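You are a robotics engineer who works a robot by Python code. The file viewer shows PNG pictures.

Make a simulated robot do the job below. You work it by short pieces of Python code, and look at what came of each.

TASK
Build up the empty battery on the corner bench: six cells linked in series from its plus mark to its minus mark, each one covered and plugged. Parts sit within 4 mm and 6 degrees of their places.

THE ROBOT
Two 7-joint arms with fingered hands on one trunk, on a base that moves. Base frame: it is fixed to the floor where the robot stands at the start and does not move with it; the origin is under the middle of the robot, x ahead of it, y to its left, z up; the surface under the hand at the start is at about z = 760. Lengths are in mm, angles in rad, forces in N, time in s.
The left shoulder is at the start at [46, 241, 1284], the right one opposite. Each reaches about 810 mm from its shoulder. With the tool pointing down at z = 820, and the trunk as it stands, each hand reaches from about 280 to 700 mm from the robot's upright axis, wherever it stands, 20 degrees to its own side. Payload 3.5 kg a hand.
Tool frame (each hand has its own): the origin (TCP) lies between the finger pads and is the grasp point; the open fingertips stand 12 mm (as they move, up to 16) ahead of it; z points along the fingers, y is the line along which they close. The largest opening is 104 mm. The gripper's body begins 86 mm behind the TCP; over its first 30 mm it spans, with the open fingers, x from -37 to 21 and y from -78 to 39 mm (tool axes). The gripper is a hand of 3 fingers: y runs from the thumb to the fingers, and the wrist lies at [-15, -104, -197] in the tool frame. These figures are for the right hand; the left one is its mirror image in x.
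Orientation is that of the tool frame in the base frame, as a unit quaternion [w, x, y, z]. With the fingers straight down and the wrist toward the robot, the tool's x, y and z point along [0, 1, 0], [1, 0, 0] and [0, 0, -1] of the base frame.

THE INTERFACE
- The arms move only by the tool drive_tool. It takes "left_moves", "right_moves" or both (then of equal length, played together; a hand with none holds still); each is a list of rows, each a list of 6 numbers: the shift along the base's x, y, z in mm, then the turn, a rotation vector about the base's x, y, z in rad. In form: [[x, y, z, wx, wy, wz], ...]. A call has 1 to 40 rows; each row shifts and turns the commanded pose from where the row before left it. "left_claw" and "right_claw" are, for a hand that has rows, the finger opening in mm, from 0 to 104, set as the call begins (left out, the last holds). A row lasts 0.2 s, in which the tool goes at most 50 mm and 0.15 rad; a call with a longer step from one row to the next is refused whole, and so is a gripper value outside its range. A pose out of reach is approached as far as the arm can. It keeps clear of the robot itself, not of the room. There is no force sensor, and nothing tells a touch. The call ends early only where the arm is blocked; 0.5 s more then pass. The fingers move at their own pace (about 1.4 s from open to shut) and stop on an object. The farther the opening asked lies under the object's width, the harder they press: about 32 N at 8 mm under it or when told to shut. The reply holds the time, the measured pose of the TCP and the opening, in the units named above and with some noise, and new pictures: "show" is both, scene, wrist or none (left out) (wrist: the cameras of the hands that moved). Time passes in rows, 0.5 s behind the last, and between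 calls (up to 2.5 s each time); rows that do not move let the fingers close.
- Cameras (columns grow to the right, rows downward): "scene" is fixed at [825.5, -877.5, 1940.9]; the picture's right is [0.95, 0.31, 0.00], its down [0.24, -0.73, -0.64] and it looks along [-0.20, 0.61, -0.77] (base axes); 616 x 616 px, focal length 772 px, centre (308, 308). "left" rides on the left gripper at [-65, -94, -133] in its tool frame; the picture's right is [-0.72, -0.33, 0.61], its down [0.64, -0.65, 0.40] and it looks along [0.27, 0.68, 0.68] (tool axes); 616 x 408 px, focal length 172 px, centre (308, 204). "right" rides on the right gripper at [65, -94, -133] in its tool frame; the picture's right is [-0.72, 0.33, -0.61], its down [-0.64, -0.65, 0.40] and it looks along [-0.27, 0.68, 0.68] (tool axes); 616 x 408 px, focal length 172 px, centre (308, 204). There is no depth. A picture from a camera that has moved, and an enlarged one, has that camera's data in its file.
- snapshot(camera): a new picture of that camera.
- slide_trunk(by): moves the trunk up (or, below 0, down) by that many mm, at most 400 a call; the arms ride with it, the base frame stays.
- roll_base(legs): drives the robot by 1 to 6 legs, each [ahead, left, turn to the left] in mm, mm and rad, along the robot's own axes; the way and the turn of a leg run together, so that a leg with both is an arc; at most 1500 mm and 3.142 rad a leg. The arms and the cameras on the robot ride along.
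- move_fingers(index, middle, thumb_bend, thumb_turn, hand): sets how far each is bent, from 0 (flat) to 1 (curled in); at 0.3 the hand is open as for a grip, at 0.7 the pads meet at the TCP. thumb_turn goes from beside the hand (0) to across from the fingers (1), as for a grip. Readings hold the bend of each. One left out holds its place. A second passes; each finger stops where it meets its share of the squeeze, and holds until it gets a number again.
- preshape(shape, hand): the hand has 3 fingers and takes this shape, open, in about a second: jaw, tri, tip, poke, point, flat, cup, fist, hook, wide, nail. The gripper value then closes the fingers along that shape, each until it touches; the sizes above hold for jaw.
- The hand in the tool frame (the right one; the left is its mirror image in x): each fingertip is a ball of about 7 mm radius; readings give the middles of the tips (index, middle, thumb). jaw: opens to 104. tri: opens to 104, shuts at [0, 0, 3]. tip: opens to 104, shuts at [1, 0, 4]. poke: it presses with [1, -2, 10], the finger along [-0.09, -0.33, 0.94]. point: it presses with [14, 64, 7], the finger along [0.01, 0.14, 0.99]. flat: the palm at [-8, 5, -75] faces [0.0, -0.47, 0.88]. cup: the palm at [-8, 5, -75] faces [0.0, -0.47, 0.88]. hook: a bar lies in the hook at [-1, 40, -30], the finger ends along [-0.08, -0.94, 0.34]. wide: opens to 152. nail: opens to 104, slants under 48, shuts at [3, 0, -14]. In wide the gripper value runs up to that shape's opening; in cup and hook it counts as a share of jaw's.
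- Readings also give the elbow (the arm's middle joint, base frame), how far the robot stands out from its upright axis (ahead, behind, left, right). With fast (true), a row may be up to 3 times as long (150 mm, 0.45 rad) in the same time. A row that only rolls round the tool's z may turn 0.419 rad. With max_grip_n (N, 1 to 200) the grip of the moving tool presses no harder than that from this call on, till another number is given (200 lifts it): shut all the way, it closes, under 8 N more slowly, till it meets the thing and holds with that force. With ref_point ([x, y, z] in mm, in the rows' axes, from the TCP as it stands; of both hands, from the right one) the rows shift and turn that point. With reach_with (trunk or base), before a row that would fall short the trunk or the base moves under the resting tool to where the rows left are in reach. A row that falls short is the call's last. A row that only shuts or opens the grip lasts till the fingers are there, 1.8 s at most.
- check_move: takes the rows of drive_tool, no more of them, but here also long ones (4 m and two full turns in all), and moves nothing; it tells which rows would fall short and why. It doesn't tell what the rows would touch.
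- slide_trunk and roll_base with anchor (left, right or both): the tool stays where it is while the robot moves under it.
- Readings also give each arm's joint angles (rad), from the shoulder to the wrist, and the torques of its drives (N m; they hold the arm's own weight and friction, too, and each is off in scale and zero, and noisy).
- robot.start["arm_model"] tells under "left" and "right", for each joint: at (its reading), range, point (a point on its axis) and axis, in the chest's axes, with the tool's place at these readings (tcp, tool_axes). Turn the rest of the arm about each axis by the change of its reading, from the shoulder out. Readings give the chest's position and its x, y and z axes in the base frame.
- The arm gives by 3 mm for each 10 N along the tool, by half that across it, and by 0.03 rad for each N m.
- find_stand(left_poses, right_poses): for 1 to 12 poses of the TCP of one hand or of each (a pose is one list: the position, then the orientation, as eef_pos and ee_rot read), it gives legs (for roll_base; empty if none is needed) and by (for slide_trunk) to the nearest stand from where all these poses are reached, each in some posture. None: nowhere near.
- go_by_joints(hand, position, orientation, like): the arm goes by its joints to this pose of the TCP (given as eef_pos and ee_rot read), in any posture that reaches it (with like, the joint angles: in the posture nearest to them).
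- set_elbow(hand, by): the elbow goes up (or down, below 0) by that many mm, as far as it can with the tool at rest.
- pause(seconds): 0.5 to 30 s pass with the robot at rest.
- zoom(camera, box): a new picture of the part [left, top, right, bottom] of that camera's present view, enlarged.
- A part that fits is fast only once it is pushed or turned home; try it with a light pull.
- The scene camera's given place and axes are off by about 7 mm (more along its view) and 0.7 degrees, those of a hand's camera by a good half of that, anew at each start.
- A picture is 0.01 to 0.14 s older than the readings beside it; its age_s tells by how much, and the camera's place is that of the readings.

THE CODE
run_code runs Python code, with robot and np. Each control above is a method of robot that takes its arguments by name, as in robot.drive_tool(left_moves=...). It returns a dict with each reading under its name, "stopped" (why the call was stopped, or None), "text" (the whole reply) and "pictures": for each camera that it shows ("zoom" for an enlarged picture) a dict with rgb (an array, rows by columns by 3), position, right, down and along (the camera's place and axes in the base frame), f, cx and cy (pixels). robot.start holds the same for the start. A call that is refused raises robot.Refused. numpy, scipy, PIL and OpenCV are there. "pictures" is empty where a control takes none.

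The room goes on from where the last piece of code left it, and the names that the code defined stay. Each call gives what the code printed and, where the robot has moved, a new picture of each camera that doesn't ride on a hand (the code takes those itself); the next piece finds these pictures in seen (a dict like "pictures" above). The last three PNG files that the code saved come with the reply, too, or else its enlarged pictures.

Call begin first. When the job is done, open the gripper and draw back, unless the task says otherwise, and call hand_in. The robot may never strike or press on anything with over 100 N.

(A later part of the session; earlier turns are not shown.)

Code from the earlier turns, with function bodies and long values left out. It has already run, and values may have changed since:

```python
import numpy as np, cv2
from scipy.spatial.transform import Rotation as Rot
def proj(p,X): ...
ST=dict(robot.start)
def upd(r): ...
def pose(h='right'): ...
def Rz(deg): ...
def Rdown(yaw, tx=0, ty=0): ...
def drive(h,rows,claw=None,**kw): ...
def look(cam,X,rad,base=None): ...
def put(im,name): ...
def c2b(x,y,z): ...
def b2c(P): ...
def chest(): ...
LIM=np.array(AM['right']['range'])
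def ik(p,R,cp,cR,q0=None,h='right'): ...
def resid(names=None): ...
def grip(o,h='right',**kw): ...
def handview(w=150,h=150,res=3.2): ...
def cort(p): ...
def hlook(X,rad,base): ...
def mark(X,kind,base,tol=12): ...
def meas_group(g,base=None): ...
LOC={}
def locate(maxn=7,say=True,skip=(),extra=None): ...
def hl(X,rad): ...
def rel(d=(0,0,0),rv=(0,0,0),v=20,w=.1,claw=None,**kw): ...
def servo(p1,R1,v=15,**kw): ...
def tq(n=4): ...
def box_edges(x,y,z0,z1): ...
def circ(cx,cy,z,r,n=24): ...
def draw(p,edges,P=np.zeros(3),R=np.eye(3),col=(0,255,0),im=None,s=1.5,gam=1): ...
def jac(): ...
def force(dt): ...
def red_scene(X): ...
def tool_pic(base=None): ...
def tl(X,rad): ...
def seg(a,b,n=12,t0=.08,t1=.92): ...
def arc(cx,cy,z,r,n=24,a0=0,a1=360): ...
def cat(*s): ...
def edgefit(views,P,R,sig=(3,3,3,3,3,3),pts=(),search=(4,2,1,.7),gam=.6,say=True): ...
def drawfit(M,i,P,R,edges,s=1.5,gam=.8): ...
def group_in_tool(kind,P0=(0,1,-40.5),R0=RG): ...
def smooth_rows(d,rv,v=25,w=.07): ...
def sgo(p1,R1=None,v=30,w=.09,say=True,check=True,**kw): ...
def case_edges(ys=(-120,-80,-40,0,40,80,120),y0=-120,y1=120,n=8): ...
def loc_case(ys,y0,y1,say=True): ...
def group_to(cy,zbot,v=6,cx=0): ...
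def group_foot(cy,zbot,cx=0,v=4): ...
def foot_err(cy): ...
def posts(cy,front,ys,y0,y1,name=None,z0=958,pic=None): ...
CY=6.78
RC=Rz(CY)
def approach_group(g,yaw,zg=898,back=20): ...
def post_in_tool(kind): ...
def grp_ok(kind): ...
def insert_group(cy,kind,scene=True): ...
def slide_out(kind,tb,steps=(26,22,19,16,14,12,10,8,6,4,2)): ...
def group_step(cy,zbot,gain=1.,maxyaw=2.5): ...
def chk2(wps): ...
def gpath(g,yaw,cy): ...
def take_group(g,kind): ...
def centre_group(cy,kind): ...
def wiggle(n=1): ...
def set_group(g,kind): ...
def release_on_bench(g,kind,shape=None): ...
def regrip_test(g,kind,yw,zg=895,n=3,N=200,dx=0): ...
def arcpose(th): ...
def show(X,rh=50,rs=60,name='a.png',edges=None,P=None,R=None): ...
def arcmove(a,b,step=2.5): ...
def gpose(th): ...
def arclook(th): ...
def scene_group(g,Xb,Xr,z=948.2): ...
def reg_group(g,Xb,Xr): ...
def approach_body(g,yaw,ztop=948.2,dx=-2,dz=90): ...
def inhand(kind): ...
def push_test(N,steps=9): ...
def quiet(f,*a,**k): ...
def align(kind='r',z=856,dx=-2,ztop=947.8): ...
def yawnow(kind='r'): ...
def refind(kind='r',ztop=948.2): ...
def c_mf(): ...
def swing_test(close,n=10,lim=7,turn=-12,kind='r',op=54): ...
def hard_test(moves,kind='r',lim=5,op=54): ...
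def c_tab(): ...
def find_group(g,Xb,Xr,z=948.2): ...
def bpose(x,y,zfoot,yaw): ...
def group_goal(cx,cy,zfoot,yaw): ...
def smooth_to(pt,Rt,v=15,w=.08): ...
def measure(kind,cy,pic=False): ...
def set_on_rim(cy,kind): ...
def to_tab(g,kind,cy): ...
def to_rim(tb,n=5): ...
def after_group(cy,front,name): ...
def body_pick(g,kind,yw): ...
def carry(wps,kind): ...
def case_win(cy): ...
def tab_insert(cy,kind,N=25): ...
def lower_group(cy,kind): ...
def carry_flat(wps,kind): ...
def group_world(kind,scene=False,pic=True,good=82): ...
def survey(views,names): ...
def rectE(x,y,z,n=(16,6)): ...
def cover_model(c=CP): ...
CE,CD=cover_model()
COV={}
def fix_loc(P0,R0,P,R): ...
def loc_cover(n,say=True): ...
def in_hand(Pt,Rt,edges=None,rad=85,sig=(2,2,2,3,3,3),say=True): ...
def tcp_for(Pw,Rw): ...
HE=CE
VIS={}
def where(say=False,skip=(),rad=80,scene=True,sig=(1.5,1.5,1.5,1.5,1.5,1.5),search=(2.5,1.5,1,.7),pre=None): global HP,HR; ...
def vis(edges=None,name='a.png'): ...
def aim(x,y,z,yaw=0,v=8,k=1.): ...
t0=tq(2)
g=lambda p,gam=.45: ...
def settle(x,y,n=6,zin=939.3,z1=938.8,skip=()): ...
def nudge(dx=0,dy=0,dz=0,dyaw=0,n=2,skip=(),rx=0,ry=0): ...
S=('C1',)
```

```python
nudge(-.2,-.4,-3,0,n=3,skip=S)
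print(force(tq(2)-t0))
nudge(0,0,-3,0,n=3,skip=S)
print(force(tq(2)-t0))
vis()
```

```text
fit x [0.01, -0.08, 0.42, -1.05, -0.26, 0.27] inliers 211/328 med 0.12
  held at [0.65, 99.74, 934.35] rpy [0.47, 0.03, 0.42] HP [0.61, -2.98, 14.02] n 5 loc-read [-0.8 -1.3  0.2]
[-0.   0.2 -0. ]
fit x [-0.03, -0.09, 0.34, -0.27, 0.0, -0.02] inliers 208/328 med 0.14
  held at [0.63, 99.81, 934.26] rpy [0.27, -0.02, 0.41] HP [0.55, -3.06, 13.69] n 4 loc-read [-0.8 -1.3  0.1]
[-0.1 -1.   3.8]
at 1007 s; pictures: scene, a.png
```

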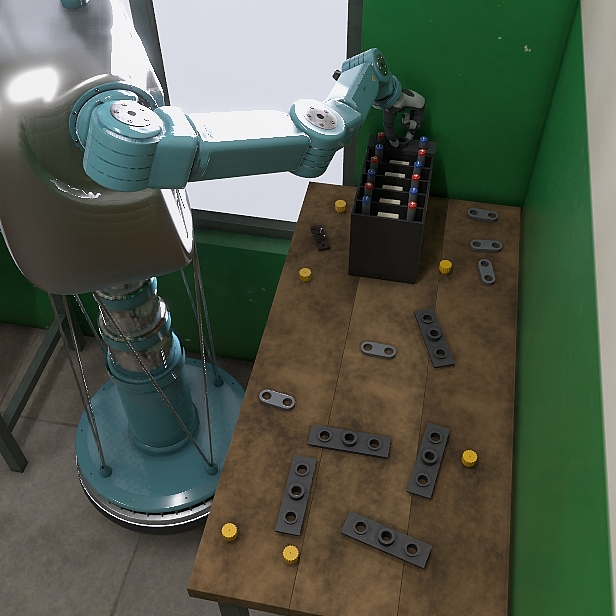

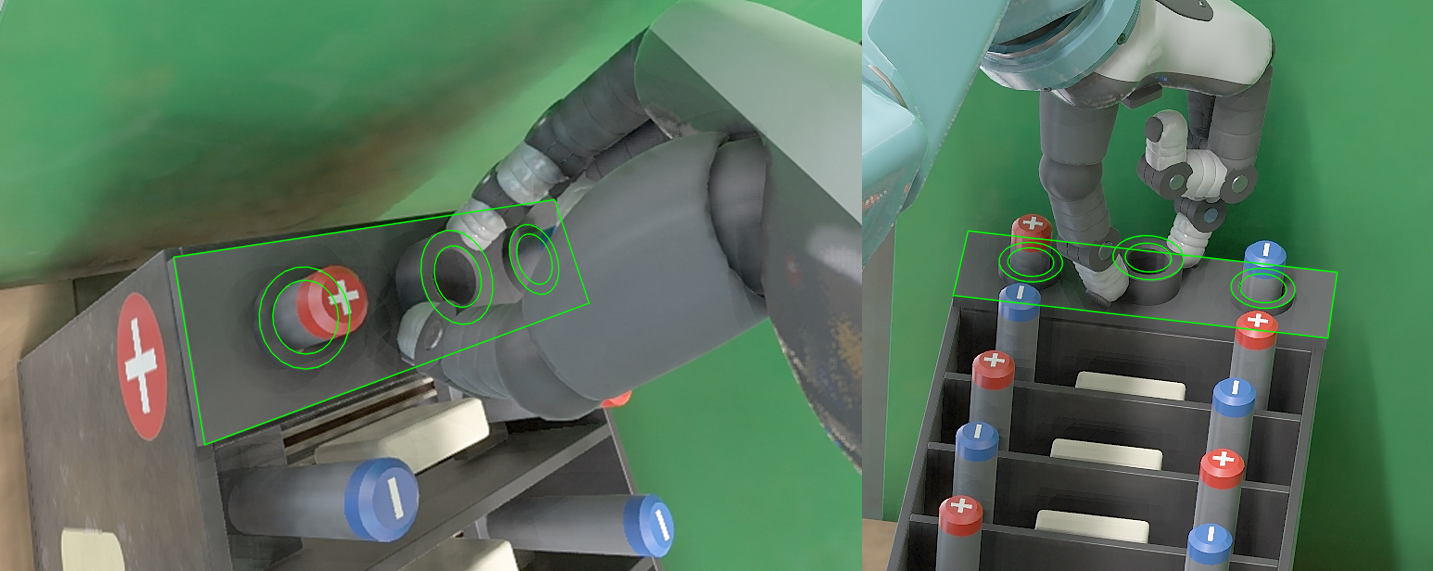

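```python
nudge(0,0,3,0,skip=S)
nudge(-.4,.6,0,-.6,skip=S)
grip(33);upd(robot.pause(seconds=.5));print(ST['right_opening'],ST['right_fingertips'])
PL={1:(VIS['P'],VIS['R'])}
sgo(pose()[0]+RC@[0,-2,22],v=8)
sgo(c2b(0,70,1005),v=20)
def fit_placed(k,edges=None,rad=80,skip=()):
    locate(say=False,skip=skip);P,R=PL[k]
    P,R,x,M=edgefit([(hl(P,rad),edges or CE),(look('scene',P,rad),edges or CE)],P,R,sig=(1,1,1,.7,.7,1),search=(2,1,.7),gam=.45)
    PL[k]=(P,R);VIS.update(M=M,P=P,R=R)
    print(k,'at',np.round(b2c(P),2).tolist(),'rpy',Rot.from_matrix(RC.T@R).as_euler('xyz',degrees=True).round(2).tolist())
fit_placed(1);vis()
locate()
```

```text
fit x [0.12, 0.11, -0.12, 0.21, -0.02, 0.06] inliers 214/328 med 0.13
  held at [0.63, 99.83, 934.28] rpy [0.39, 0.01, 0.47] HP [0.55, -2.9, 13.81] n 5 loc-read [-0.8 -1.3  0.1]
fit x [-0.13, -0.16, 0.03, 0.19, 0.12, 0.62] inliers 197/328 med 0.13
  held at [0.58, 100.12, 934.42] rpy [0.53, 0.06, 0.53] HP [0.52, -3.11, 13.77] n 5 loc-read [-0.8 -1.3 -0. ]
open 34.0 [[0.3, 24.0, 3.9], [-8.9, -3.5, -48.4], [0.3, -25.3, 2.2]] [0.57, 0.94, 0.57, 1.0]
34.0 [[0.3, 24.0, 3.9], [-9.2, -4.5, -46.7], [0.3, -25.3, 2.2]]
at [  2.7 101.8 969.5] err [0.5 0.2 0. ] open 34.0 elbow [-111. -249. 1201.]
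at [  -0.2   69.1 1005.6] err [-0.1 -0.9  0.6] open 34.0 elbow [ -80. -288. 1212.]
fit x [0.0, 0.3, -0.04, 0.01, -0.02, -0.09] inliers 230/328 med 0.11
1 at [0.58, 100.42, 934.38] rpy [0.53, 0.05, 0.44]
loc [  -1.8   68.4 1006. ] vs reading [-1.5 -0.9  0.4] marks C2b:0.1 C3r:0.0 C1r:0.2 C4b:0.1 C2r:0.2 C3b:2.1 C1b:0.1
at 1013 s; pictures: scene, a.png
```

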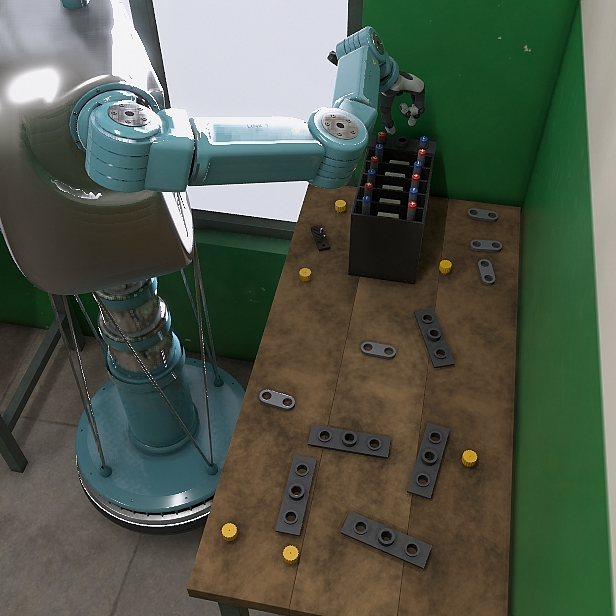

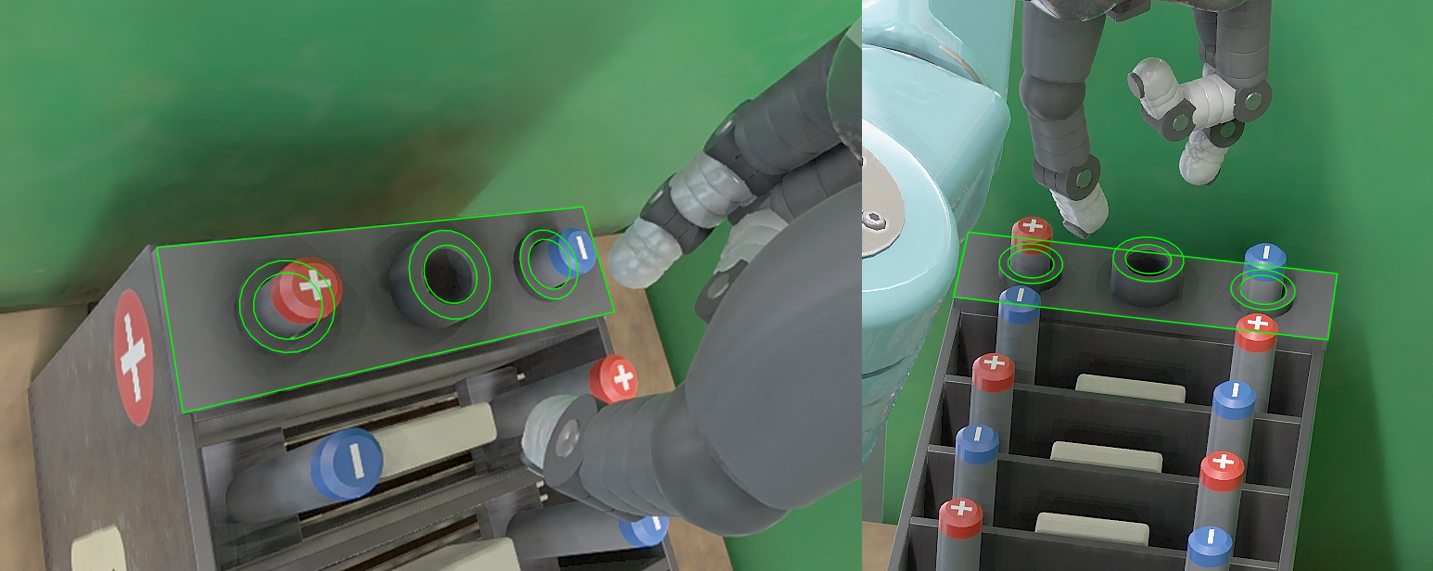

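```python
def cyaw(R): return np.degrees(np.arctan2(R[1,0],R[0,0]))
for n,dl in [('B',55-180),('C',55),('D',55-180),('E',55-180),('F',55)]:
    P,R=COV[n];y=cyaw(R)+dl
    q,e,el=ik(P+[0,0,12],Rdown(y),*chest(),q0=ST['right_joint angles'])
    with np.printoptions(precision=2): print(n,round(y-CY),round(e,1),q,b2c(el).round())
print(LIM.T)
P,R=COV['B'];Rg=Rdown(cyaw(R)+55-180)
chk2([(c2b(60,-200,1010),Rdown(CY+20)),(P+[0,0,150],Rg),(P+[0,0,12],Rg),(P+[0,0,240],Rg),(c2b(0,60,1005),Rdown(CY+55)),(c2b(0,60,945),Rdown(CY+55))])
```

```text
B -13 0.0 [ 0.48  0.43 -0.62  1.26 -0.06 -1.22  1.36] [-154. -463. 1047.]
C 55 0.0 [-0.38  1.34 -0.52  1.57 -0.28  0.12  1.34] [-178. -694. 1211.]
D -43 0.0 [ 0.2   0.88 -0.48  1.34  0.23 -1.2   1.71] [-159. -603. 1099.]
E -35 0.0 [-0.31  1.45 -0.95  1.92 -0.07 -1.04  2.67] [-170. -696. 1233.]
F 41 0.0 [ 0.08  1.26 -0.96  0.76  0.05  0.65  1.24] [-159. -669. 1180.]
[[-1.2 -0.4 -2.6  0.  -2.9 -2.  -3. ]
 [ 3.   2.6  2.6  2.5  2.9  2.   3. ]]
13 every row is in reach
at 1013 s; pictures: scene
```

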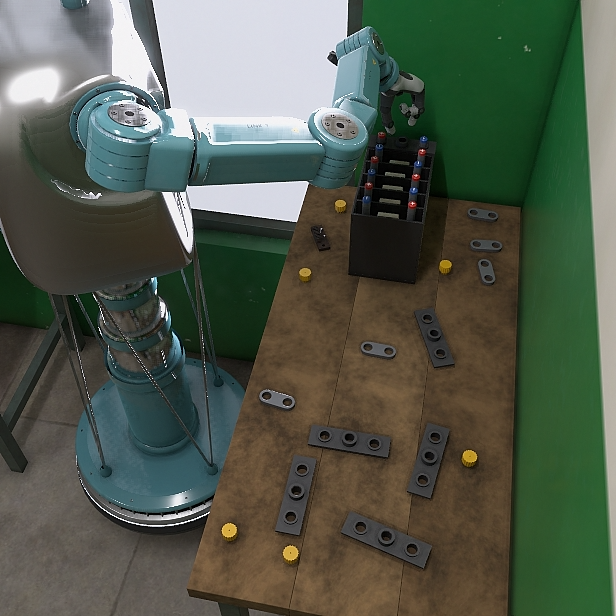

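```python
for n in 'BDE':
    P,R=COV[n];COV[n]=(P,R@Rz(180))
def approach_cover(n,dl=55):
    P,R=COV[n];Rg=Rdown(cyaw(R)+dl)
    sgo(P+[0,0,55],Rg,v=30)
    loc_cover(n);P,R=COV[n];Rg=Rdown(cyaw(R)+dl)
    smooth_to(P+[0,0,26],Rg)
    loc_cover(n)
    smooth_to(P+[0,0,12.2]-.3*Rg[:,0],Rg,v=6)
    loc_cover(n)
    e=P+[0,0,12.2]-.3*Rg[:,0]-LOC['p']
    if np.linalg.norm(e)>.7:
        servo(LOC['p']+e,Rg,v=2);loc_cover(n)
    print('cover in tool',LOC['R'].T@(P-LOC['p']))
    return Rg
grip(40)
sgo(c2b(60,-200,1010),Rdown(CY+20),v=45)
P,R=COV['B'];sgo(P+[0,0,150],Rdown(cyaw(R)+55),v=40)
Rg=approach_cover('B')
P,R=COV['B']
pz,ps=show(P+[0,0,10],60,120,edges=CD,P=P,R=R)
```

```text
open 38.6 [[0.2, 27.8, 4.2], [-9.2, -4.5, -46.7], [0.5, -27.9, 2.1]] [0.54, 0.93, 0.56, 1.0]
at [  58.9 -198.2 1008.4] err [-1.3  1.6 -1.6] open 38.8 elbow [ -47. -530. 1218.]
at [ 118.5 -257.1  921.7] err [-0.1 -0.3  1.2] open 38.8 elbow [ -55. -514. 1180.]
at [ 119.6 -259.   825.6] err [ 1.2 -2.1  0.1] open 38.8 elbow [ -71. -489. 1140.]
fit x [0.44, 0.3, -0.5, 0.01, 0.03, -0.01] inliers 136/164 med 0.10
loc [ 118.7 -258.4  825.6] rel cover [ 0.3 -1.6 55.1] vs reading [-0.9  0.6  0. ]
fit x [0.25, 0.49, -0.75, 0.01, 0.03, -0.1] inliers 114/164 med 0.10
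loc [ 117.8 -256.   797. ] rel cover [-0.9  0.6 26.5] vs reading [-1.  -1.5  0.1]
fit x [0.32, 0.69, -0.61, 0.01, 0.03, 0.06] inliers 88/164 med 0.10
loc [ 119.2 -257.3  782.2] rel cover [ 0.6 -0.5 11.7] vs reading [-0.9 -1.6  0.3]
fit x [-0.04, 1.07, -0.78, 0.01, 0.02, 0.13] inliers 95/164 med 0.09
loc [ 118.2 -257.2  782.6] rel cover [-0.3 -0.5 12.1] vs reading [-0.5 -0.9  1.2]
cover in tool [ 0.5  0.3 12.1]
at 1023 s; pictures: scene, a.png
```

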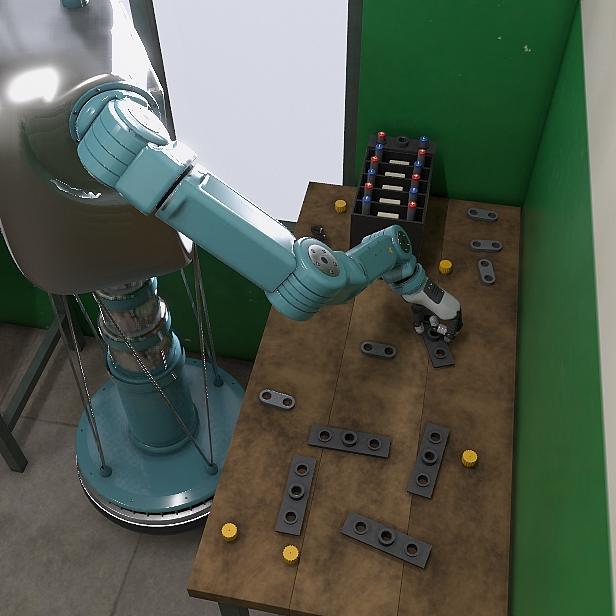

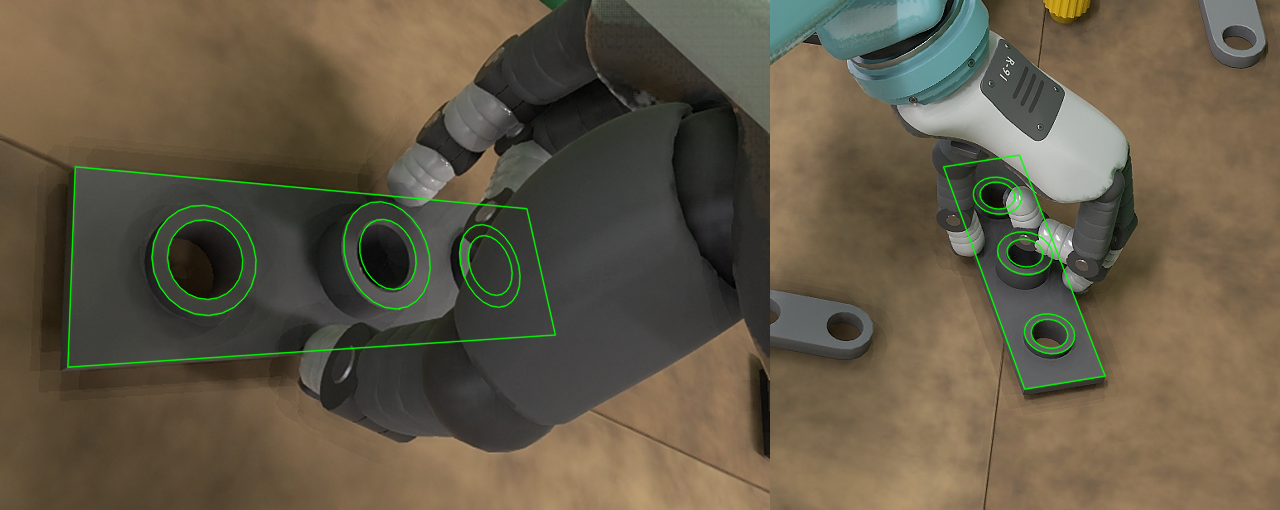

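```python
def vis_edges(R):
    # edge points of the cover that the thumb does not hide (tool x > -22)
    X,D=CE;m=((X@R.T)[:,0]>-20)|(((X@R.T)[:,1]>25)&((X@R.T)[:,0]>-35));return X[m],D[m]
HP=LOC['R'].T@(P-LOC['p']);HR=LOC['R'].T@R
grip(0,max_grip_n=10);upd(robot.pause(seconds=1));print(ST['right_opening'],ST['right_fingertips'])
HP=HP+[0,-2,0]
HP,HR,M=in_hand(HP,HR);print('in hand',HP)
rel((0,0,14),v=4)
for i in range(8):
    HP,HR,M=in_hand(HP,HR,say=False);print(HP.round(2),Rot.from_matrix(Rdown(55)@HR).as_euler('xyz',degrees=True).round(2),ST['right_opening'],ST['right_fingertips'])
    upd(robot.pause(seconds=.7))
put(drawfit(M,0,HP,HR,CD,s=1.5,gam=.6),'a.png')
```

```text
open 20.8 [[2.3, 14.7, 5.9], [-9.2, -4.5, -46.7], [-0.7, -23.3, 3.1]] [0.63, 0.93, 0.58, 1.0]
20.4 [[0.6, 14.3, 4.2], [-7.7, -4.1, -56.5], [0.8, -20.6, 2.7]]
fit x [-1.75, -0.57, -0.69, 0.54, 0.31, 0.46] inliers 93/164 med 0.09
in hand [ 1.6 -3.2 12.8]
[ 1.6 -3.2 14.1] [0.3 1.5 0.1] 20.2 [[0.6, 14.3, 4.2], [-8.0, -3.8, -59.0], [-1.0, -20.3, 3.4]]
[ 1.5 -3.5 14.2] [-0.6  1.9 -0.2] 20.2 [[0.6, 14.3, 4.2], [-8.0, -3.8, -59.0], [-1.0, -20.3, 3.4]]
[ 2.1 -2.9 14.2] [0.1 2.9 3.3] 21.3 [[0.6, 14.3, 4.2], [-7.4, -1.7, -59.7], [-0.7, -20.7, 2.1]]
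[ 2.2 -3.  14. ] [0.2 2.8 3.2] 21.3 [[0.6, 14.3, 4.2], [-7.4, -1.7, -59.7], [-0.7, -20.7, 2.1]]
[ 2.2 -3.  14. ] [0.3 2.8 3.3] 21.3 [[0.6, 14.3, 4.2], [-7.4, -1.7, -59.7], [-0.7, -20.7, 2.1]]
[ 2.1 -2.9 14.1] [0.5 2.7 3.3] 21.3 [[0.6, 14.3, 4.2], [-7.4, -1.7, -59.7], [-0.7, -20.7, 2.1]]
[ 2.2 -3.  14.1] [0.5 2.8 3.3] 21.3 [[0.6, 14.3, 4.2], [-7.4, -1.7, -59.7], [-0.7, -20.7, 2.1]]
[ 2. -3. 14.] [0.7 2.7 4.2] 21.0 [[0.6, 14.3, 4.2], [-7.4, -1.7, -59.7], [-0.7, -20.7, 2.1]]
at 1032 s; pictures: scene, a.png
```

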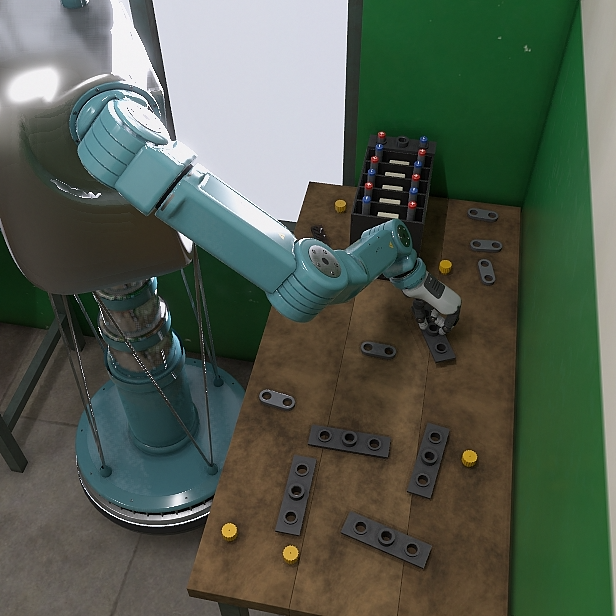

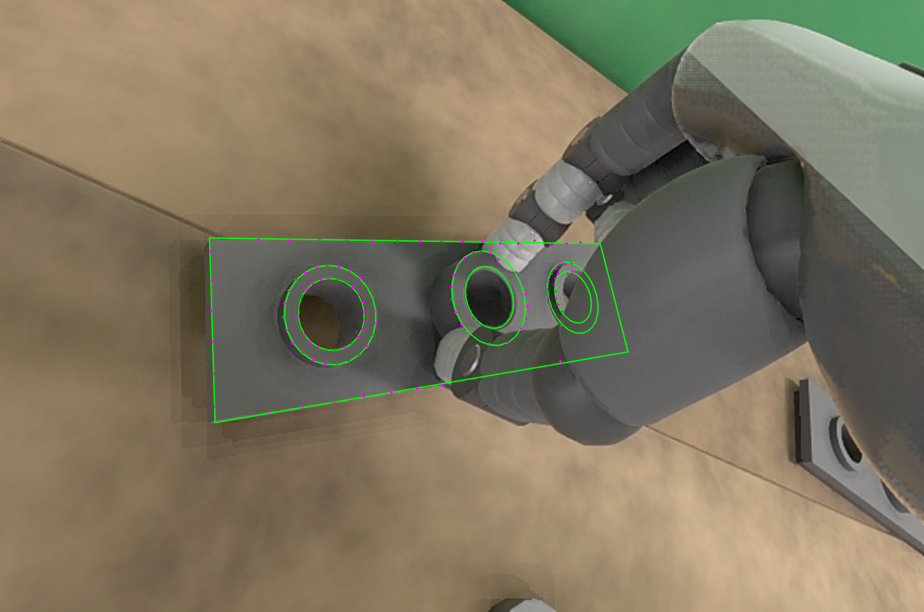

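```python
rel((0,0,-13),v=3)
grip(38,max_grip_n=5)
def refit_cover(n):
    locate(say=False)
    Pw=LOC['p']+LOC['R']@HP;Rw=LOC['R']@HR;Pw[2]=770.5;Rw=Rz(cyaw(Rw))
    P,R,x,M=edgefit([(hl(Pw,85),CE),(look('scene',Pw,85),CE)],Pw,Rw,sig=(3,3,.5,.1,.1,3),search=(3,2,1,.7))
    P[2]=770.5;COV[n]=(P,Rz(cyaw(R)));print(b2c(P),cyaw(R)-CY)
refit_cover('B')
P,R=COV['B'];Rg=Rdown(cyaw(R)+55)
loc_cover('B')
for i in range(2):
    servo(P+[0,0,11.8]+.2*Rg[:,0],Rg,v=2);loc_cover('B')
print('cover in tool',LOC['R'].T@(P-LOC['p']))
def close_cover(n,f=5):
    global HP,HR
    P,R=COV[n];HP=LOC['R'].T@(P-LOC['p'])+[0,-2,0];HR=LOC['R'].T@R
    grip(0,max_grip_n=f);upd(robot.pause(seconds=1.5));print(ST['right_opening'],ST['right_fingertips'])
    HP,HR,M=in_hand(HP,HR);print('in hand',HP)
    rel((0,0,14),v=4)
def watch(n=8,dt=.7):
    global HP,HR
    for i in range(n):
        HP,HR,M=in_hand(HP,HR,say=False,edges=HE);print(HP.round(2),Rot.from_matrix(Rdown(55)@HR).as_euler('xyz',degrees=True).round(2),ST['right_opening'],ST['right_fingertips'])
        if i<n-1: upd(robot.pause(seconds=dt))
    put(drawfit(M,0,HP,HR,CD,s=1.2,gam=.6),'a.png')
close_cover('B',5);watch()
```

```text
open 36.3 [[0.3, 25.9, 4.0], [-8.5, -4.1, -46.8], [0.0, -27.4, 3.4]] [0.55, 0.93, 0.56, 1.0]
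fit x [0.34, -1.0, 0.04, 0.03, -0.01, -1.62] inliers 208/328 med 0.15
[ 115.5 -255.9  770.5] -65.00529960779198
fit x [0.33, 0.58, -0.69, 0.01, 0.02, 0.49] inliers 91/164 med 0.11
loc [ 118.1 -257.7  784. ] rel cover [ 2.8 -1.4 13.5] vs reading [-1.7  0.4  0.3]
fit x [0.3, 0.4, -0.3, 0.01, 0.02, 0.0] inliers 85/164 med 0.10
loc [ 115.8 -255.1  782.2] rel cover [ 0.2  0.9 11.7] vs reading [-0.2 -2.5 -0.3]
fit x [0.24, 0.38, -0.42, 0.01, 0.02, -0.05] inliers 90/164 med 0.10
loc [ 115.7 -255.4  782. ] rel cover [ 0.2  0.6 11.5] vs reading [-0.3 -2.6 -0.3]
cover in tool [-0.6 -0.1 11.5]
open 29.3 [[1.3, 19.6, 3.1], [-9.1, -4.5, -49.4], [0.2, -21.5, 3.5]] [0.61, 0.94, 0.58, 1.0]
27.8 [[1.6, 16.7, 3.2], [-9.2, -3.6, -57.2], [0.2, -21.5, 3.5]]
fit x [1.45, 0.19, -1.69, -1.01, -0.15, -0.28] inliers 46/164 med 0.16
in hand [-1.7 -1.1 13.2]
[-1.9 -2.1 13.2] [-2.9  0.2 -0.3] 27.1 [[1.6, 16.7, 3.2], [-9.2, -3.6, -57.2], [0.1, -20.5, 2.8]]
[-1.6 -2.7 12.9] [-3.9  0.8 -0.7] 27.1 [[1.6, 16.7, 3.2], [-9.2, -3.6, -57.2], [0.1, -20.5, 2.8]]
[-1.2 -3.5 12.1] [-4.2  1.4 -0.7] 27.1 [[1.6, 16.7, 3.2], [-9.2, -3.6, -57.2], [0.1, -20.5, 2.8]]
[-2.  -3.7 13.2] [-7.4  1.8 -1.3] 27.1 [[1.6, 16.7, 3.2], [-9.2, -3.6, -57.2], [0.1, -20.5, 2.8]]
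[-2.6 -3.5 13.9] [-9.3  1.8 -1. ] 27.1 [[1.6, 16.7, 3.2], [-9.2, -3.6, -57.2], [0.1, -20.5, 2.8]]
[-2.7 -3.4 13.8] [-9.5  1.2 -0.9] 27.1 [[1.6, 16.7, 3.2], [-9.2, -3.6, -57.2], [0.1, -20.5, 2.8]]
[-2.5 -3.5 13.5] [-10.1   1.5  -0.9] 27.1 [[1.6, 16.7, 3.2], [-9.2, -3.6, -57.2], [0.1, -20.5, 2.8]]
[-2.3 -4.3 13.1] [-8.6  2.3 -2.1] 26.4 [[0.6, 15.7, 3.0], [-9.2, -3.6, -57.2], [-0.7, -20.5, 2.1]]
at 1044 s; pictures: scene, a.png
```

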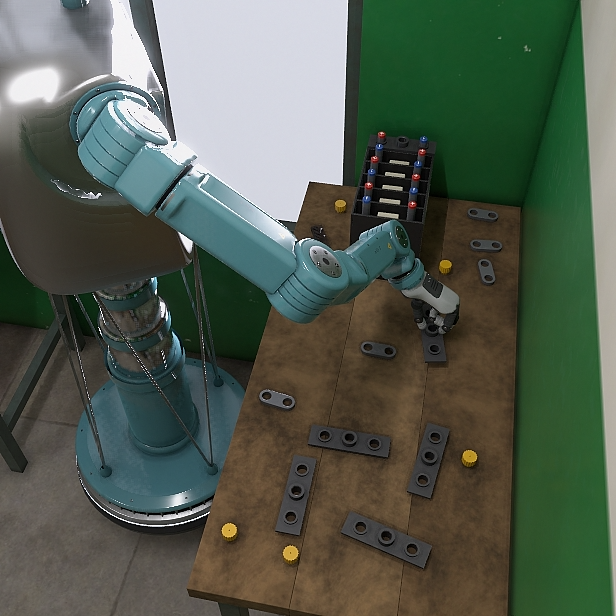

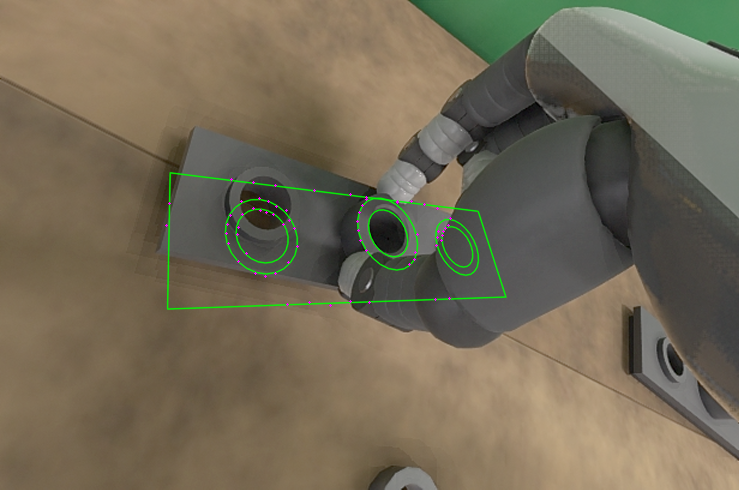

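```python
def refind(dls,P0=(0,-3,13),edges=None,rad=85,scene=True):
    global HP,HR
    locate(say=False);P0=np.array(P0,float);Pw=LOC['p']+LOC['R']@P0
    views=[(hl(Pw,rad),edges or HE)]+([(look('scene',Pw,rad),edges or HE)] if scene else [])
    best=None
    for dl in dls:
        R0=LOC['R']@Rdown(dl).T
        P,R,x,M=edgefit(views,Pw,R0,sig=(2,2,1.5,2,2,3),search=(3,2,1,.7),gam=.5,say=False)
        sc=0
        for p,X,m,n,s in M:
            r=((proj(p,P+X@R.T)-m)*n).sum(1)/s;sc+=(abs(r)<.35).sum()
        if best is None or sc>best[0]: best=(sc,P,R,M,dl)
    sc,P,R,M,dl=best
    HP=LOC['R'].T@(P-LOC['p']);HR=LOC['R'].T@R;VIS.update(M=M,P=P,R=R)
    print('score',sc,'start',dl,'HP',HP.round(2),'delta',round(cyaw(LOC['R'][:,[1,0,2]])-cyaw(R),1),'at',b2c(P),'rpy',Rot.from_matrix(RC.T@R).as_euler('xyz',degrees=True).round(2))
refind(range(31,86,4));vis()
```

```text
score 176 start 67 HP [-0.9 -1.9 12.5] delta 68.3 at [ 113.6 -256.4  783. ] rpy [  1.8  -0.  -78.4]
at 1044 s; pictures: a.png
```

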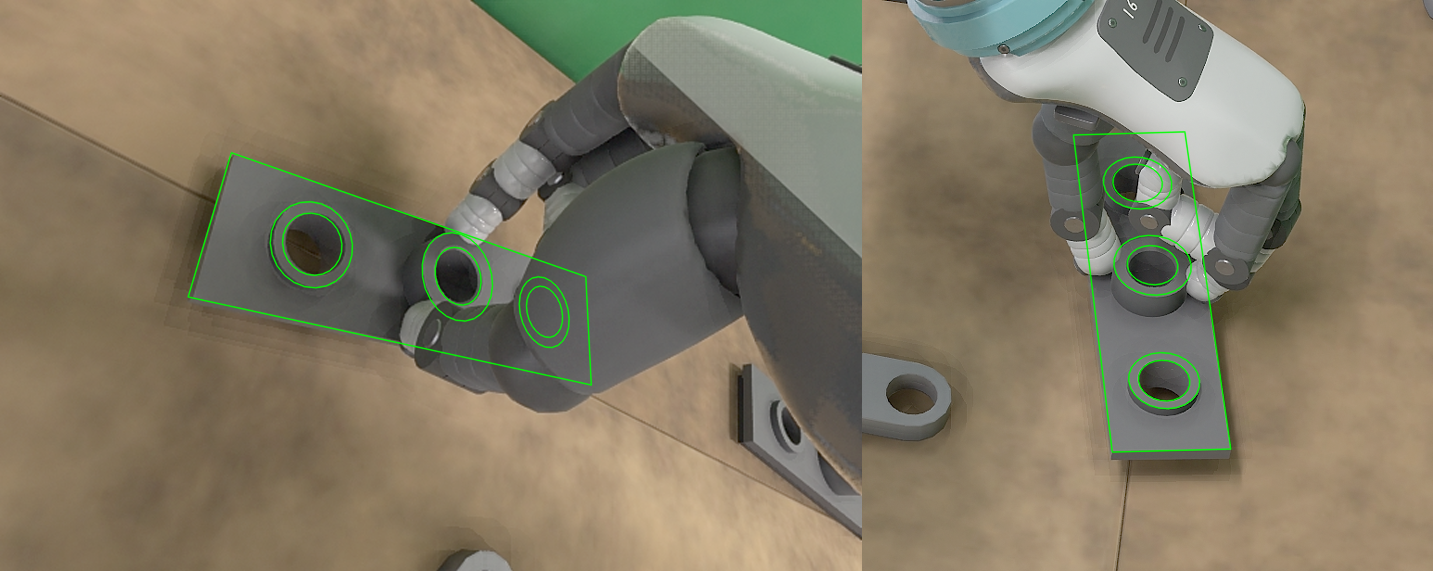

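```python
rel((0,0,-12),v=3)
grip(38,max_grip_n=7)
refit_cover('B')
def centre_cover(n,dl=52,h=13.0,x=.2):
    P,R=COV[n];Rg=Rdown(cyaw(R)+dl)
    loc_cover(n,say=False)
    for i in range(3):
        T=P+[0,0,h]-x*Rg[:,0]
        if i and np.linalg.norm(T-LOC['p'])<.6: break
        smooth_to(T,Rg,v=2,w=.05);loc_cover(n,say=False)
    print('cover in tool',LOC['R'].T@(P-LOC['p']),'delta',cyaw(LOC['R'][:,[1,0,2]])-cyaw(COV[n][1]))
centre_cover('B')
P,R=COV['B'];HP=LOC['R'].T@(P-LOC['p']);HR=LOC['R'].T@R
for o in (32,28,24):
    grip(o);watch(1)
grip(0);watch(4,.5)
```

```text
open 39.2 [[0.0, 25.8, 3.3], [-8.8, -3.8, -47.6], [-0.8, -27.4, 2.6]] [0.56, 0.94, 0.55, 1.0]
fit x [0.81, -0.14, -0.09, 0.02, -0.05, 0.14] inliers 198/328 med 0.10
[ 114.3 -257.4  770.5] -78.25933252961886
cover in tool [-0.1  0.2 12.5] delta 51.889299993952264
open 33.0 [[0.0, 24.5, 4.2], [-8.7, -3.7, -47.6], [0.5, -24.4, 3.2]] [0.57, 0.94, 0.57, 1.0]
[ 0.2  0.8 12.9] [ 0.7 -0.   2.7] 33.0 [[0.0, 24.5, 4.2], [-8.7, -3.7, -47.6], [0.5, -24.4, 3.2]]
open 29.6 [[0.5, 18.7, 2.3], [-9.0, -3.5, -50.5], [-0.5, -17.9, 2.4]] [0.62, 0.95, 0.6, 1.0]
[ 0.2  0.4 12. ] [0.  0.  3.8] 29.6 [[0.5, 18.7, 2.3], [-9.0, -3.5, -50.5], [-0.5, -17.9, 2.4]]
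open 23.3 [[0.6, 18.4, 4.3], [-8.6, -3.3, -58.7], [0.0, -18.0, 3.2]] [0.61, 1.0, 0.62, 1.0]
[ 0.2  0.2 12.7] [0.4 0.1 3.8] 23.3 [[0.6, 18.4, 4.3], [-8.6, -3.3, -58.7], [0.0, -18.0, 3.2]]
open 22.9 [[-0.2, 18.3, 4.5], [-8.0, -1.5, -58.0], [0.0, -18.0, 3.2]] [0.62, 1.0, 0.62, 1.0]
[ 0.1  0.1 12.5] [0.4 0.2 3.8] 22.9 [[-0.2, 18.3, 4.5], [-8.0, -1.5, -58.0], [0.0, -18.0, 3.2]]
[ 0.   0.1 12.5] [0.3 0.2 3.9] 22.9 [[-0.2, 18.3, 4.5], [-8.4, -2.9, -58.6], [0.0, -18.0, 3.2]]
[ 0.   0.1 12.6] [0.4 0.1 3.8] 22.9 [[-0.2, 18.3, 4.5], [-8.4, -2.9, -58.6], [0.0, -18.0, 3.2]]
[ 0.1  0.2 12.6] [0.6 0.1 3.9] 22.9 [[-0.2, 18.3, 4.5], [-8.4, -2.9, -58.6], [0.0, -18.0, 3.2]]
at 1054 s; pictures: scene, a.png
```

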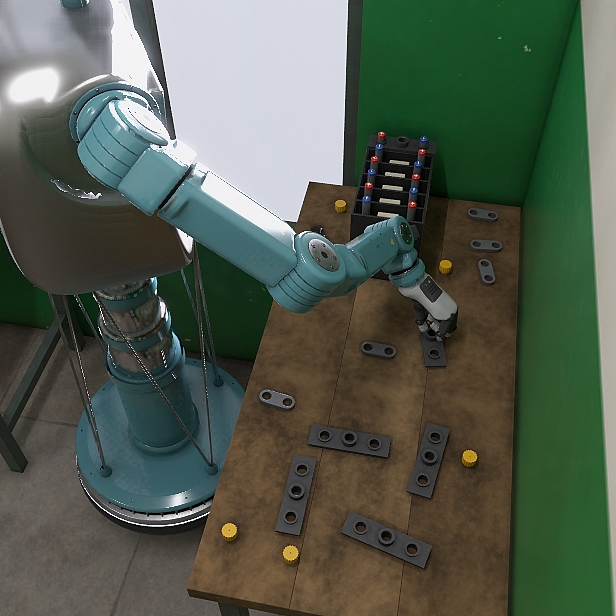

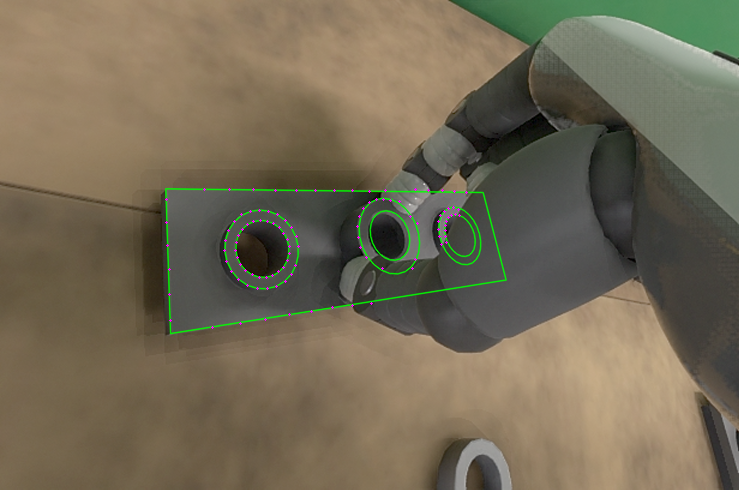

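```python
rel((0,0,14),v=4);watch(5,.7)
assert abs(HP[0])<1.5 and HP[2]<14.5
sgo(pose()[0]+[0,0,210],v=35)
p,R=tcp_for(c2b(30,-150,995),RC@Rz(-35));sgo(p,R,v=35,w=.08)
p,R=tcp_for(c2b(0.6,59.6,985),RC);sgo(p,R,v=35,w=.08)
Pw,Rw=where(skip=('C2',));Pw,Rw=where(skip=('C2',));vis()
```

```text
[-0.3  0.  12.8] [0.1 0.1 5.4] 22.8 [[-0.2, 18.3, 4.5], [-8.4, -2.9, -58.6], [0.0, -18.0, 3.2]]
[-0.3  0.1 12.9] [0.2 0.2 5.4] 22.8 [[-0.2, 18.3, 4.5], [-8.4, -2.9, -58.6], [0.0, -18.0, 3.2]]
[ 0.2  0.2 13. ] [0.5 0.3 3.5] 22.5 [[-0.2, 18.3, 4.5], [-8.4, -2.9, -58.6], [0.8, -18.0, 2.8]]
[ 0.2  0.1 12.9] [0.5 0.3 3.5] 22.5 [[-0.2, 18.3, 4.5], [-8.4, -2.9, -58.6], [0.8, -18.0, 2.8]]
[ 0.2  0.2 13. ] [0.6 0.3 3.5] 22.5 [[-0.2, 18.3, 4.5], [-8.4, -2.9, -58.6], [0.8, -18.0, 2.8]]
at [ 115.5 -256.8 1006.1] err [ 0.1  0.2 -2.1] open 22.5 elbow [ -44. -498. 1202.]
at [  29.9 -148.4 1008. ] err [-0.2  1.7  0. ] open 22.5 elbow [ -38. -472. 1194.]
at [ -0.8  57.8 997.9] err [-1.2 -1.8 -0.1] open 22.5 elbow [ -68. -311. 1205.]
fit x [0.37, -0.01, -0.53, -0.33, -0.29, 1.29] inliers 191/328 med 0.09
  held at [-0.36, 56.72, 985.57] rpy [-0.3, -0.14, 0.97] HP [-0.09, 0.39, 13.5] n 7 loc-read [ 0.2 -1.2  1.2]
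fit x [-0.02, -0.07, 0.06, -0.02, 0.03, 0.02] inliers 192/328 med 0.09
  held at [-0.37, 56.65, 985.63] rpy [-0.32, -0.11, 0.99] HP [-0.12, 0.32, 13.44] n 7 loc-read [ 0.2 -1.2  1.2]
at 1067 s; pictures: scene, a.png
```

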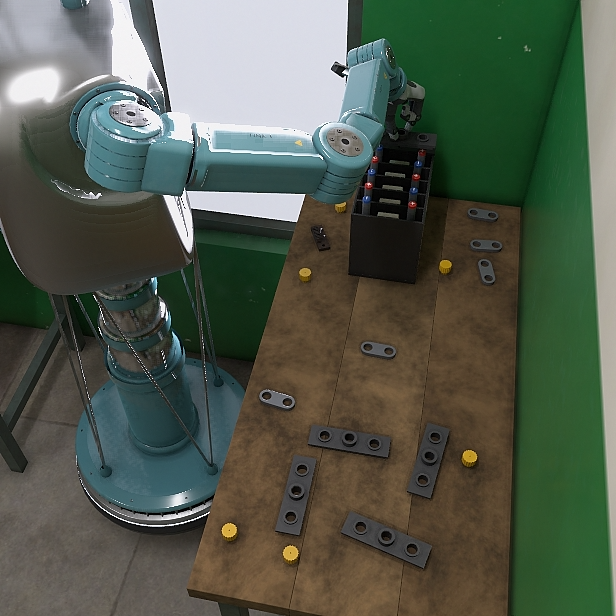

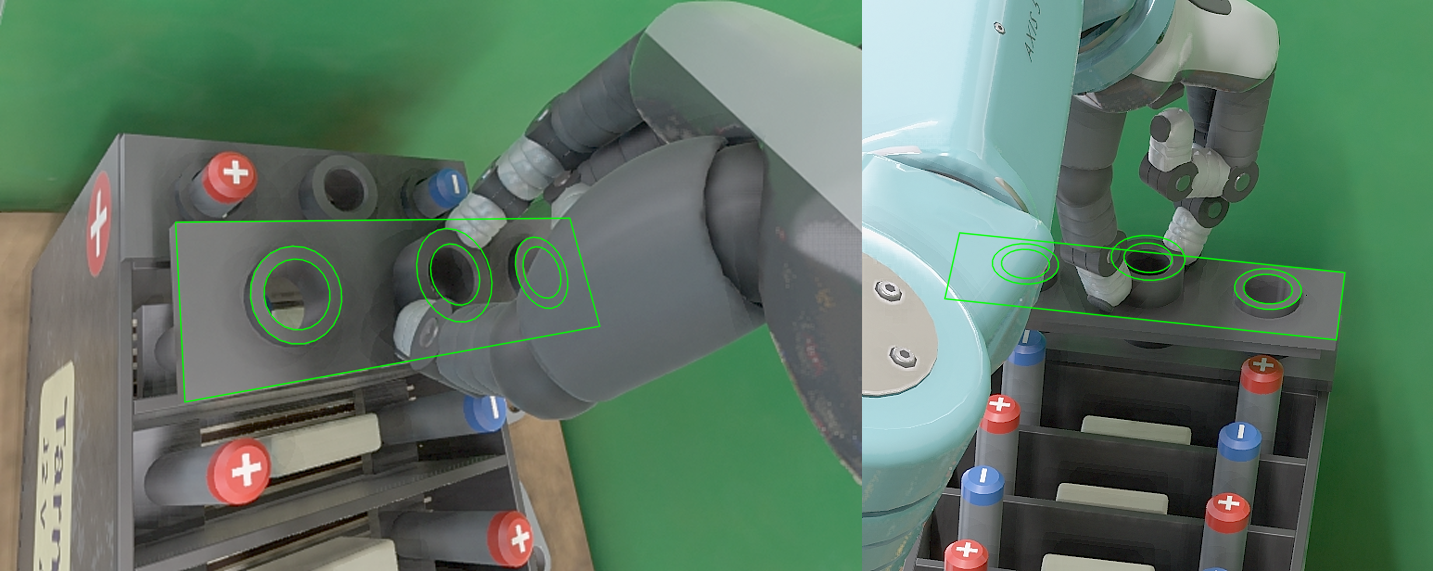

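```python
upd(robot.set_elbow(hand='right',by=-70));print(b2c(ST['right_elbow']))
def aim(x,y,z,yaw=0,v=8,k=1.,pitch=0):
    Rc=LOC['R']@HR;rv=Rot.from_matrix(RC@Rz(yaw)@Rot.from_euler('y',pitch,degrees=True).as_matrix()@Rc.T).as_rotvec();rv[:2]*=k
    Rw=Rot.from_rotvec(rv).as_matrix()@Rc
    p,R=tcp_for(c2b(x,y,z),Rw)
    return smooth_to(p,R,v=v,w=.03)
def ends():
    c=b2c(VIS['P']);r,p,y=Rot.from_matrix(RC.T@VIS['R']).as_euler('xyz')
    return c,np.degrees([r,p,y]),c[2]+64*np.sin(p),c[2]-64*np.sin(p),c[1]-64*np.sin(y),c[1]+64*np.sin(y)
S=('C2',)
where(skip=S)
aim(1.3,59.2,972,pitch=1.5,v=5);where(skip=S)
aim(1.3,59.2,970,pitch=1.5,v=2,k=.5);where(skip=S)
aim(1.1,59.3,958,pitch=1.5,v=3,k=.5);where(skip=S)
vis()
```

```text
[-111.7 -299.1 1136.3]
fit x [-0.09, 0.13, -0.02, 0.01, 0.14, 0.16] inliers 223/328 med 0.08
  held at [-0.86, 56.9, 985.26] rpy [-0.28, 0.15, 1.64] HP [0.03, 0.36, 13.46] n 7 loc-read [ 0.1 -1.2  1. ]
fit x [0.07, 0.03, -0.11, -0.11, -0.21, 0.06] inliers 228/328 med 0.09
  held at [1.67, 58.28, 971.9] rpy [-0.21, 0.93, -0.21] HP [-0.0, 0.43, 13.57] n 7 loc-read [-0.  -1.6  0.5]
fit x [0.06, -0.03, -0.06, -0.24, -0.29, -0.03] inliers 236/328 med 0.10
  held at [1.53, 59.73, 969.95] rpy [-0.26, 1.02, 0.07] HP [-0.07, 0.45, 13.63] n 7 loc-read [-0.  -1.2  0.8]
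fit x [-0.05, -0.0, -0.01, 0.21, 0.31, -0.04] inliers 241/328 med 0.09
  held at [0.61, 59.18, 958.02] rpy [0.01, 1.24, 0.05] HP [-0.03, 0.41, 13.64] n 7 loc-read [-0.6 -2.7  0.8]
at 1072 s; pictures: scene, a.png
```

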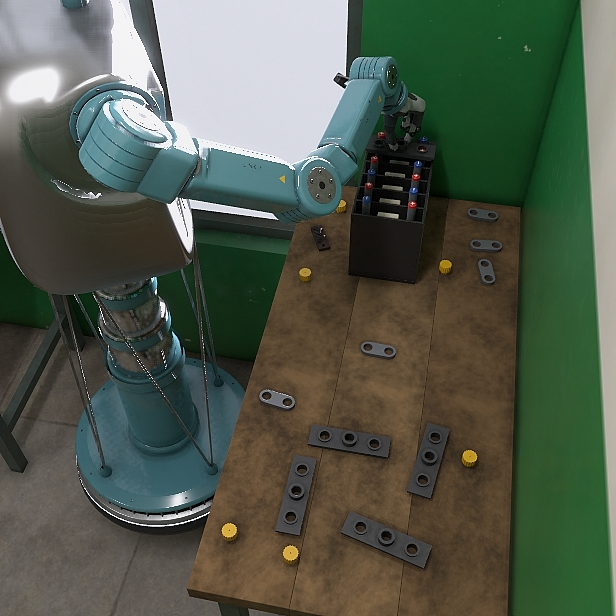

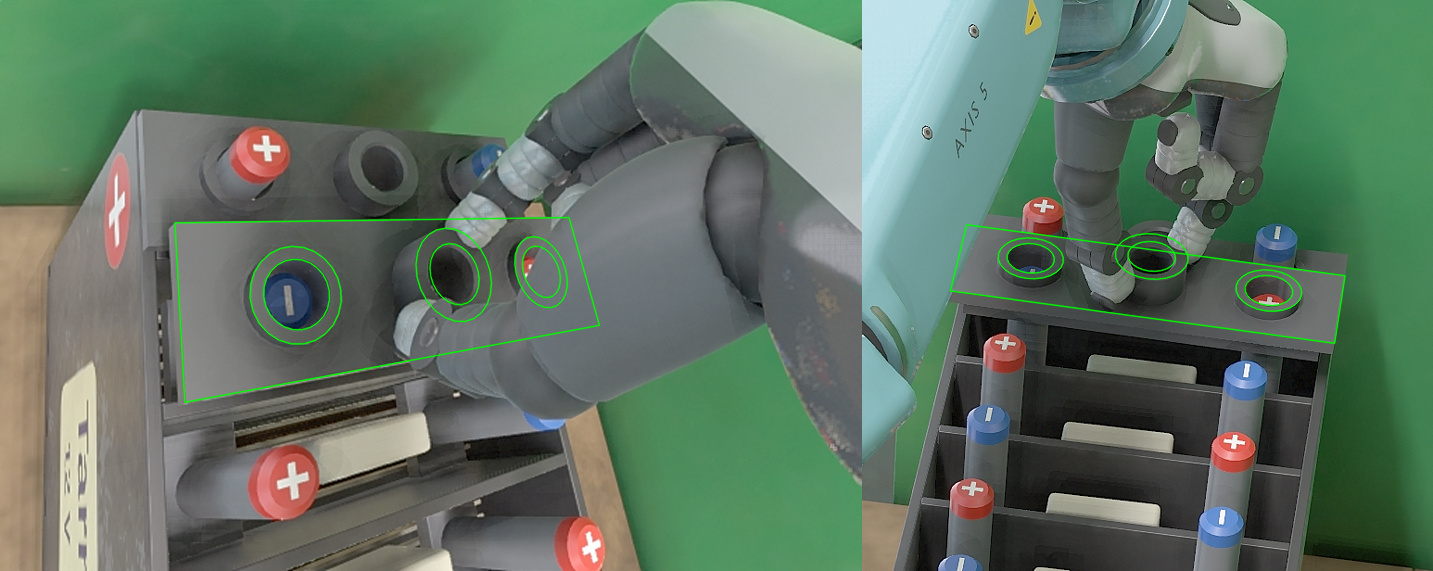

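```python
def step(dx,dy,dz,dyaw,skip=()):
    d=RC@np.array([dx,dy,0.]);n=max(1,int(np.ceil(abs(dz)/1.5)))
    drive('right',[[float(d[0]),float(d[1]),0.,0.,0.,float(np.radians(dyaw))],[0]*6]+[[0,0,float(dz/n),0,0,0]]*n)
    return where(skip=skip)
def seat(x0,y0,skip=(),n=8):
    for i in range(n):
        c,(r,p,yw),zf,zb,yf,yb=ends();print('   ends z %.1f %.1f y %.2f %.2f'%(zf,zb,yf,yb))
        if max(zf,zb)<939.3: return True
        if min(zf,zb)>939.3:
            if max(zf,zb)<940.7: step(0,0,2.2,0,skip);continue
            ex,ey=x0-c[0],y0-c[1]
            good=abs(ex)<.5 and abs((yb if zb<zf else yf)-y0)<.6
            step(ex,ey,(938.3 if good or i else 941.2)-min(zf,zb),-yw,skip)
        else:
            hi=max(zf,zb);s=1 if zb>zf else -1;e=y0-(yb if s>0 else yf)
            step(x0-c[0]-.25*s,np.clip(.5*e+.5*(y0-c[1]),-1,1),max(min(0,939-hi),935.-c[2]) ,np.degrees(s*e/128)*1.2,skip)
    return False
aim(0.6,59.7,944,pitch=1.8,v=4,k=.6);where(skip=S)
print(seat(0.5,59.85,S));vis()
```

```text
fit x [-0.03, 0.03, 0.13, 0.03, -0.13, 0.06] inliers 217/328 med 0.12
  held at [1.01, 59.79, 944.33] rpy [-0.19, 1.68, 0.07] HP [0.01, 0.42, 13.51] n 7 loc-read [-1.1 -0.9  0.3]
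   ends z 946.2 942.5 y 59.71 59.87
fit x [-0.08, -0.05, 0.15, -0.04, -0.02, 0.01] inliers 207/328 med 0.12
  held at [0.98, 59.63, 943.14] rpy [-0.29, 1.66, 0.06] HP [0.04, 0.33, 13.36] n 7 loc-read [-0.1 -1.3  0.9]
   ends z 945.0 941.3 y 59.56 59.70
fit x [0.29, -0.09, -0.17, -0.61, -0.86, 0.32] inliers 213/328 med 0.12
  held at [0.41, 59.32, 940.27] rpy [-0.84, 0.8, 0.41] HP [-0.24, 0.45, 13.52] n 7 loc-read [-0.6 -2.1  0.3]
   ends z 941.2 939.4 y 58.86 59.78
fit x [0.08, -0.18, 0.2, -0.55, -0.47, 0.41] inliers 213/328 med 0.11
  held at [0.36, 59.86, 939.74] rpy [-1.18, 0.36, 0.01] HP [-0.41, 0.37, 13.32] n 7 loc-read [ 0.6 -1.  -0.6]
   ends z 940.1 939.3 y 59.84 59.87
fit x [-0.1, 0.01, 0.14, 0.16, 0.25, 0.02] inliers 216/328 med 0.10
  held at [0.3, 59.75, 941.39] rpy [-1.04, 0.59, 0.07] HP [-0.32, 0.31, 13.19] n 7 loc-read [-1.1 -1.3  0.8]
   ends z 942.1 940.7 y 59.67 59.84
fit x [0.13, -0.17, -0.04, -0.55, -0.49, -0.05] inliers 203/328 med 0.10
  held at [0.7, 59.97, 938.67] rpy [-1.56, 0.09, -0.0] HP [-0.53, 0.27, 13.23] n 7 loc-read [-1.2 -2.1  0. ]
   ends z 938.8 938.6 y 59.98 59.97
True
at 1078 s; pictures: scene, a.png
```

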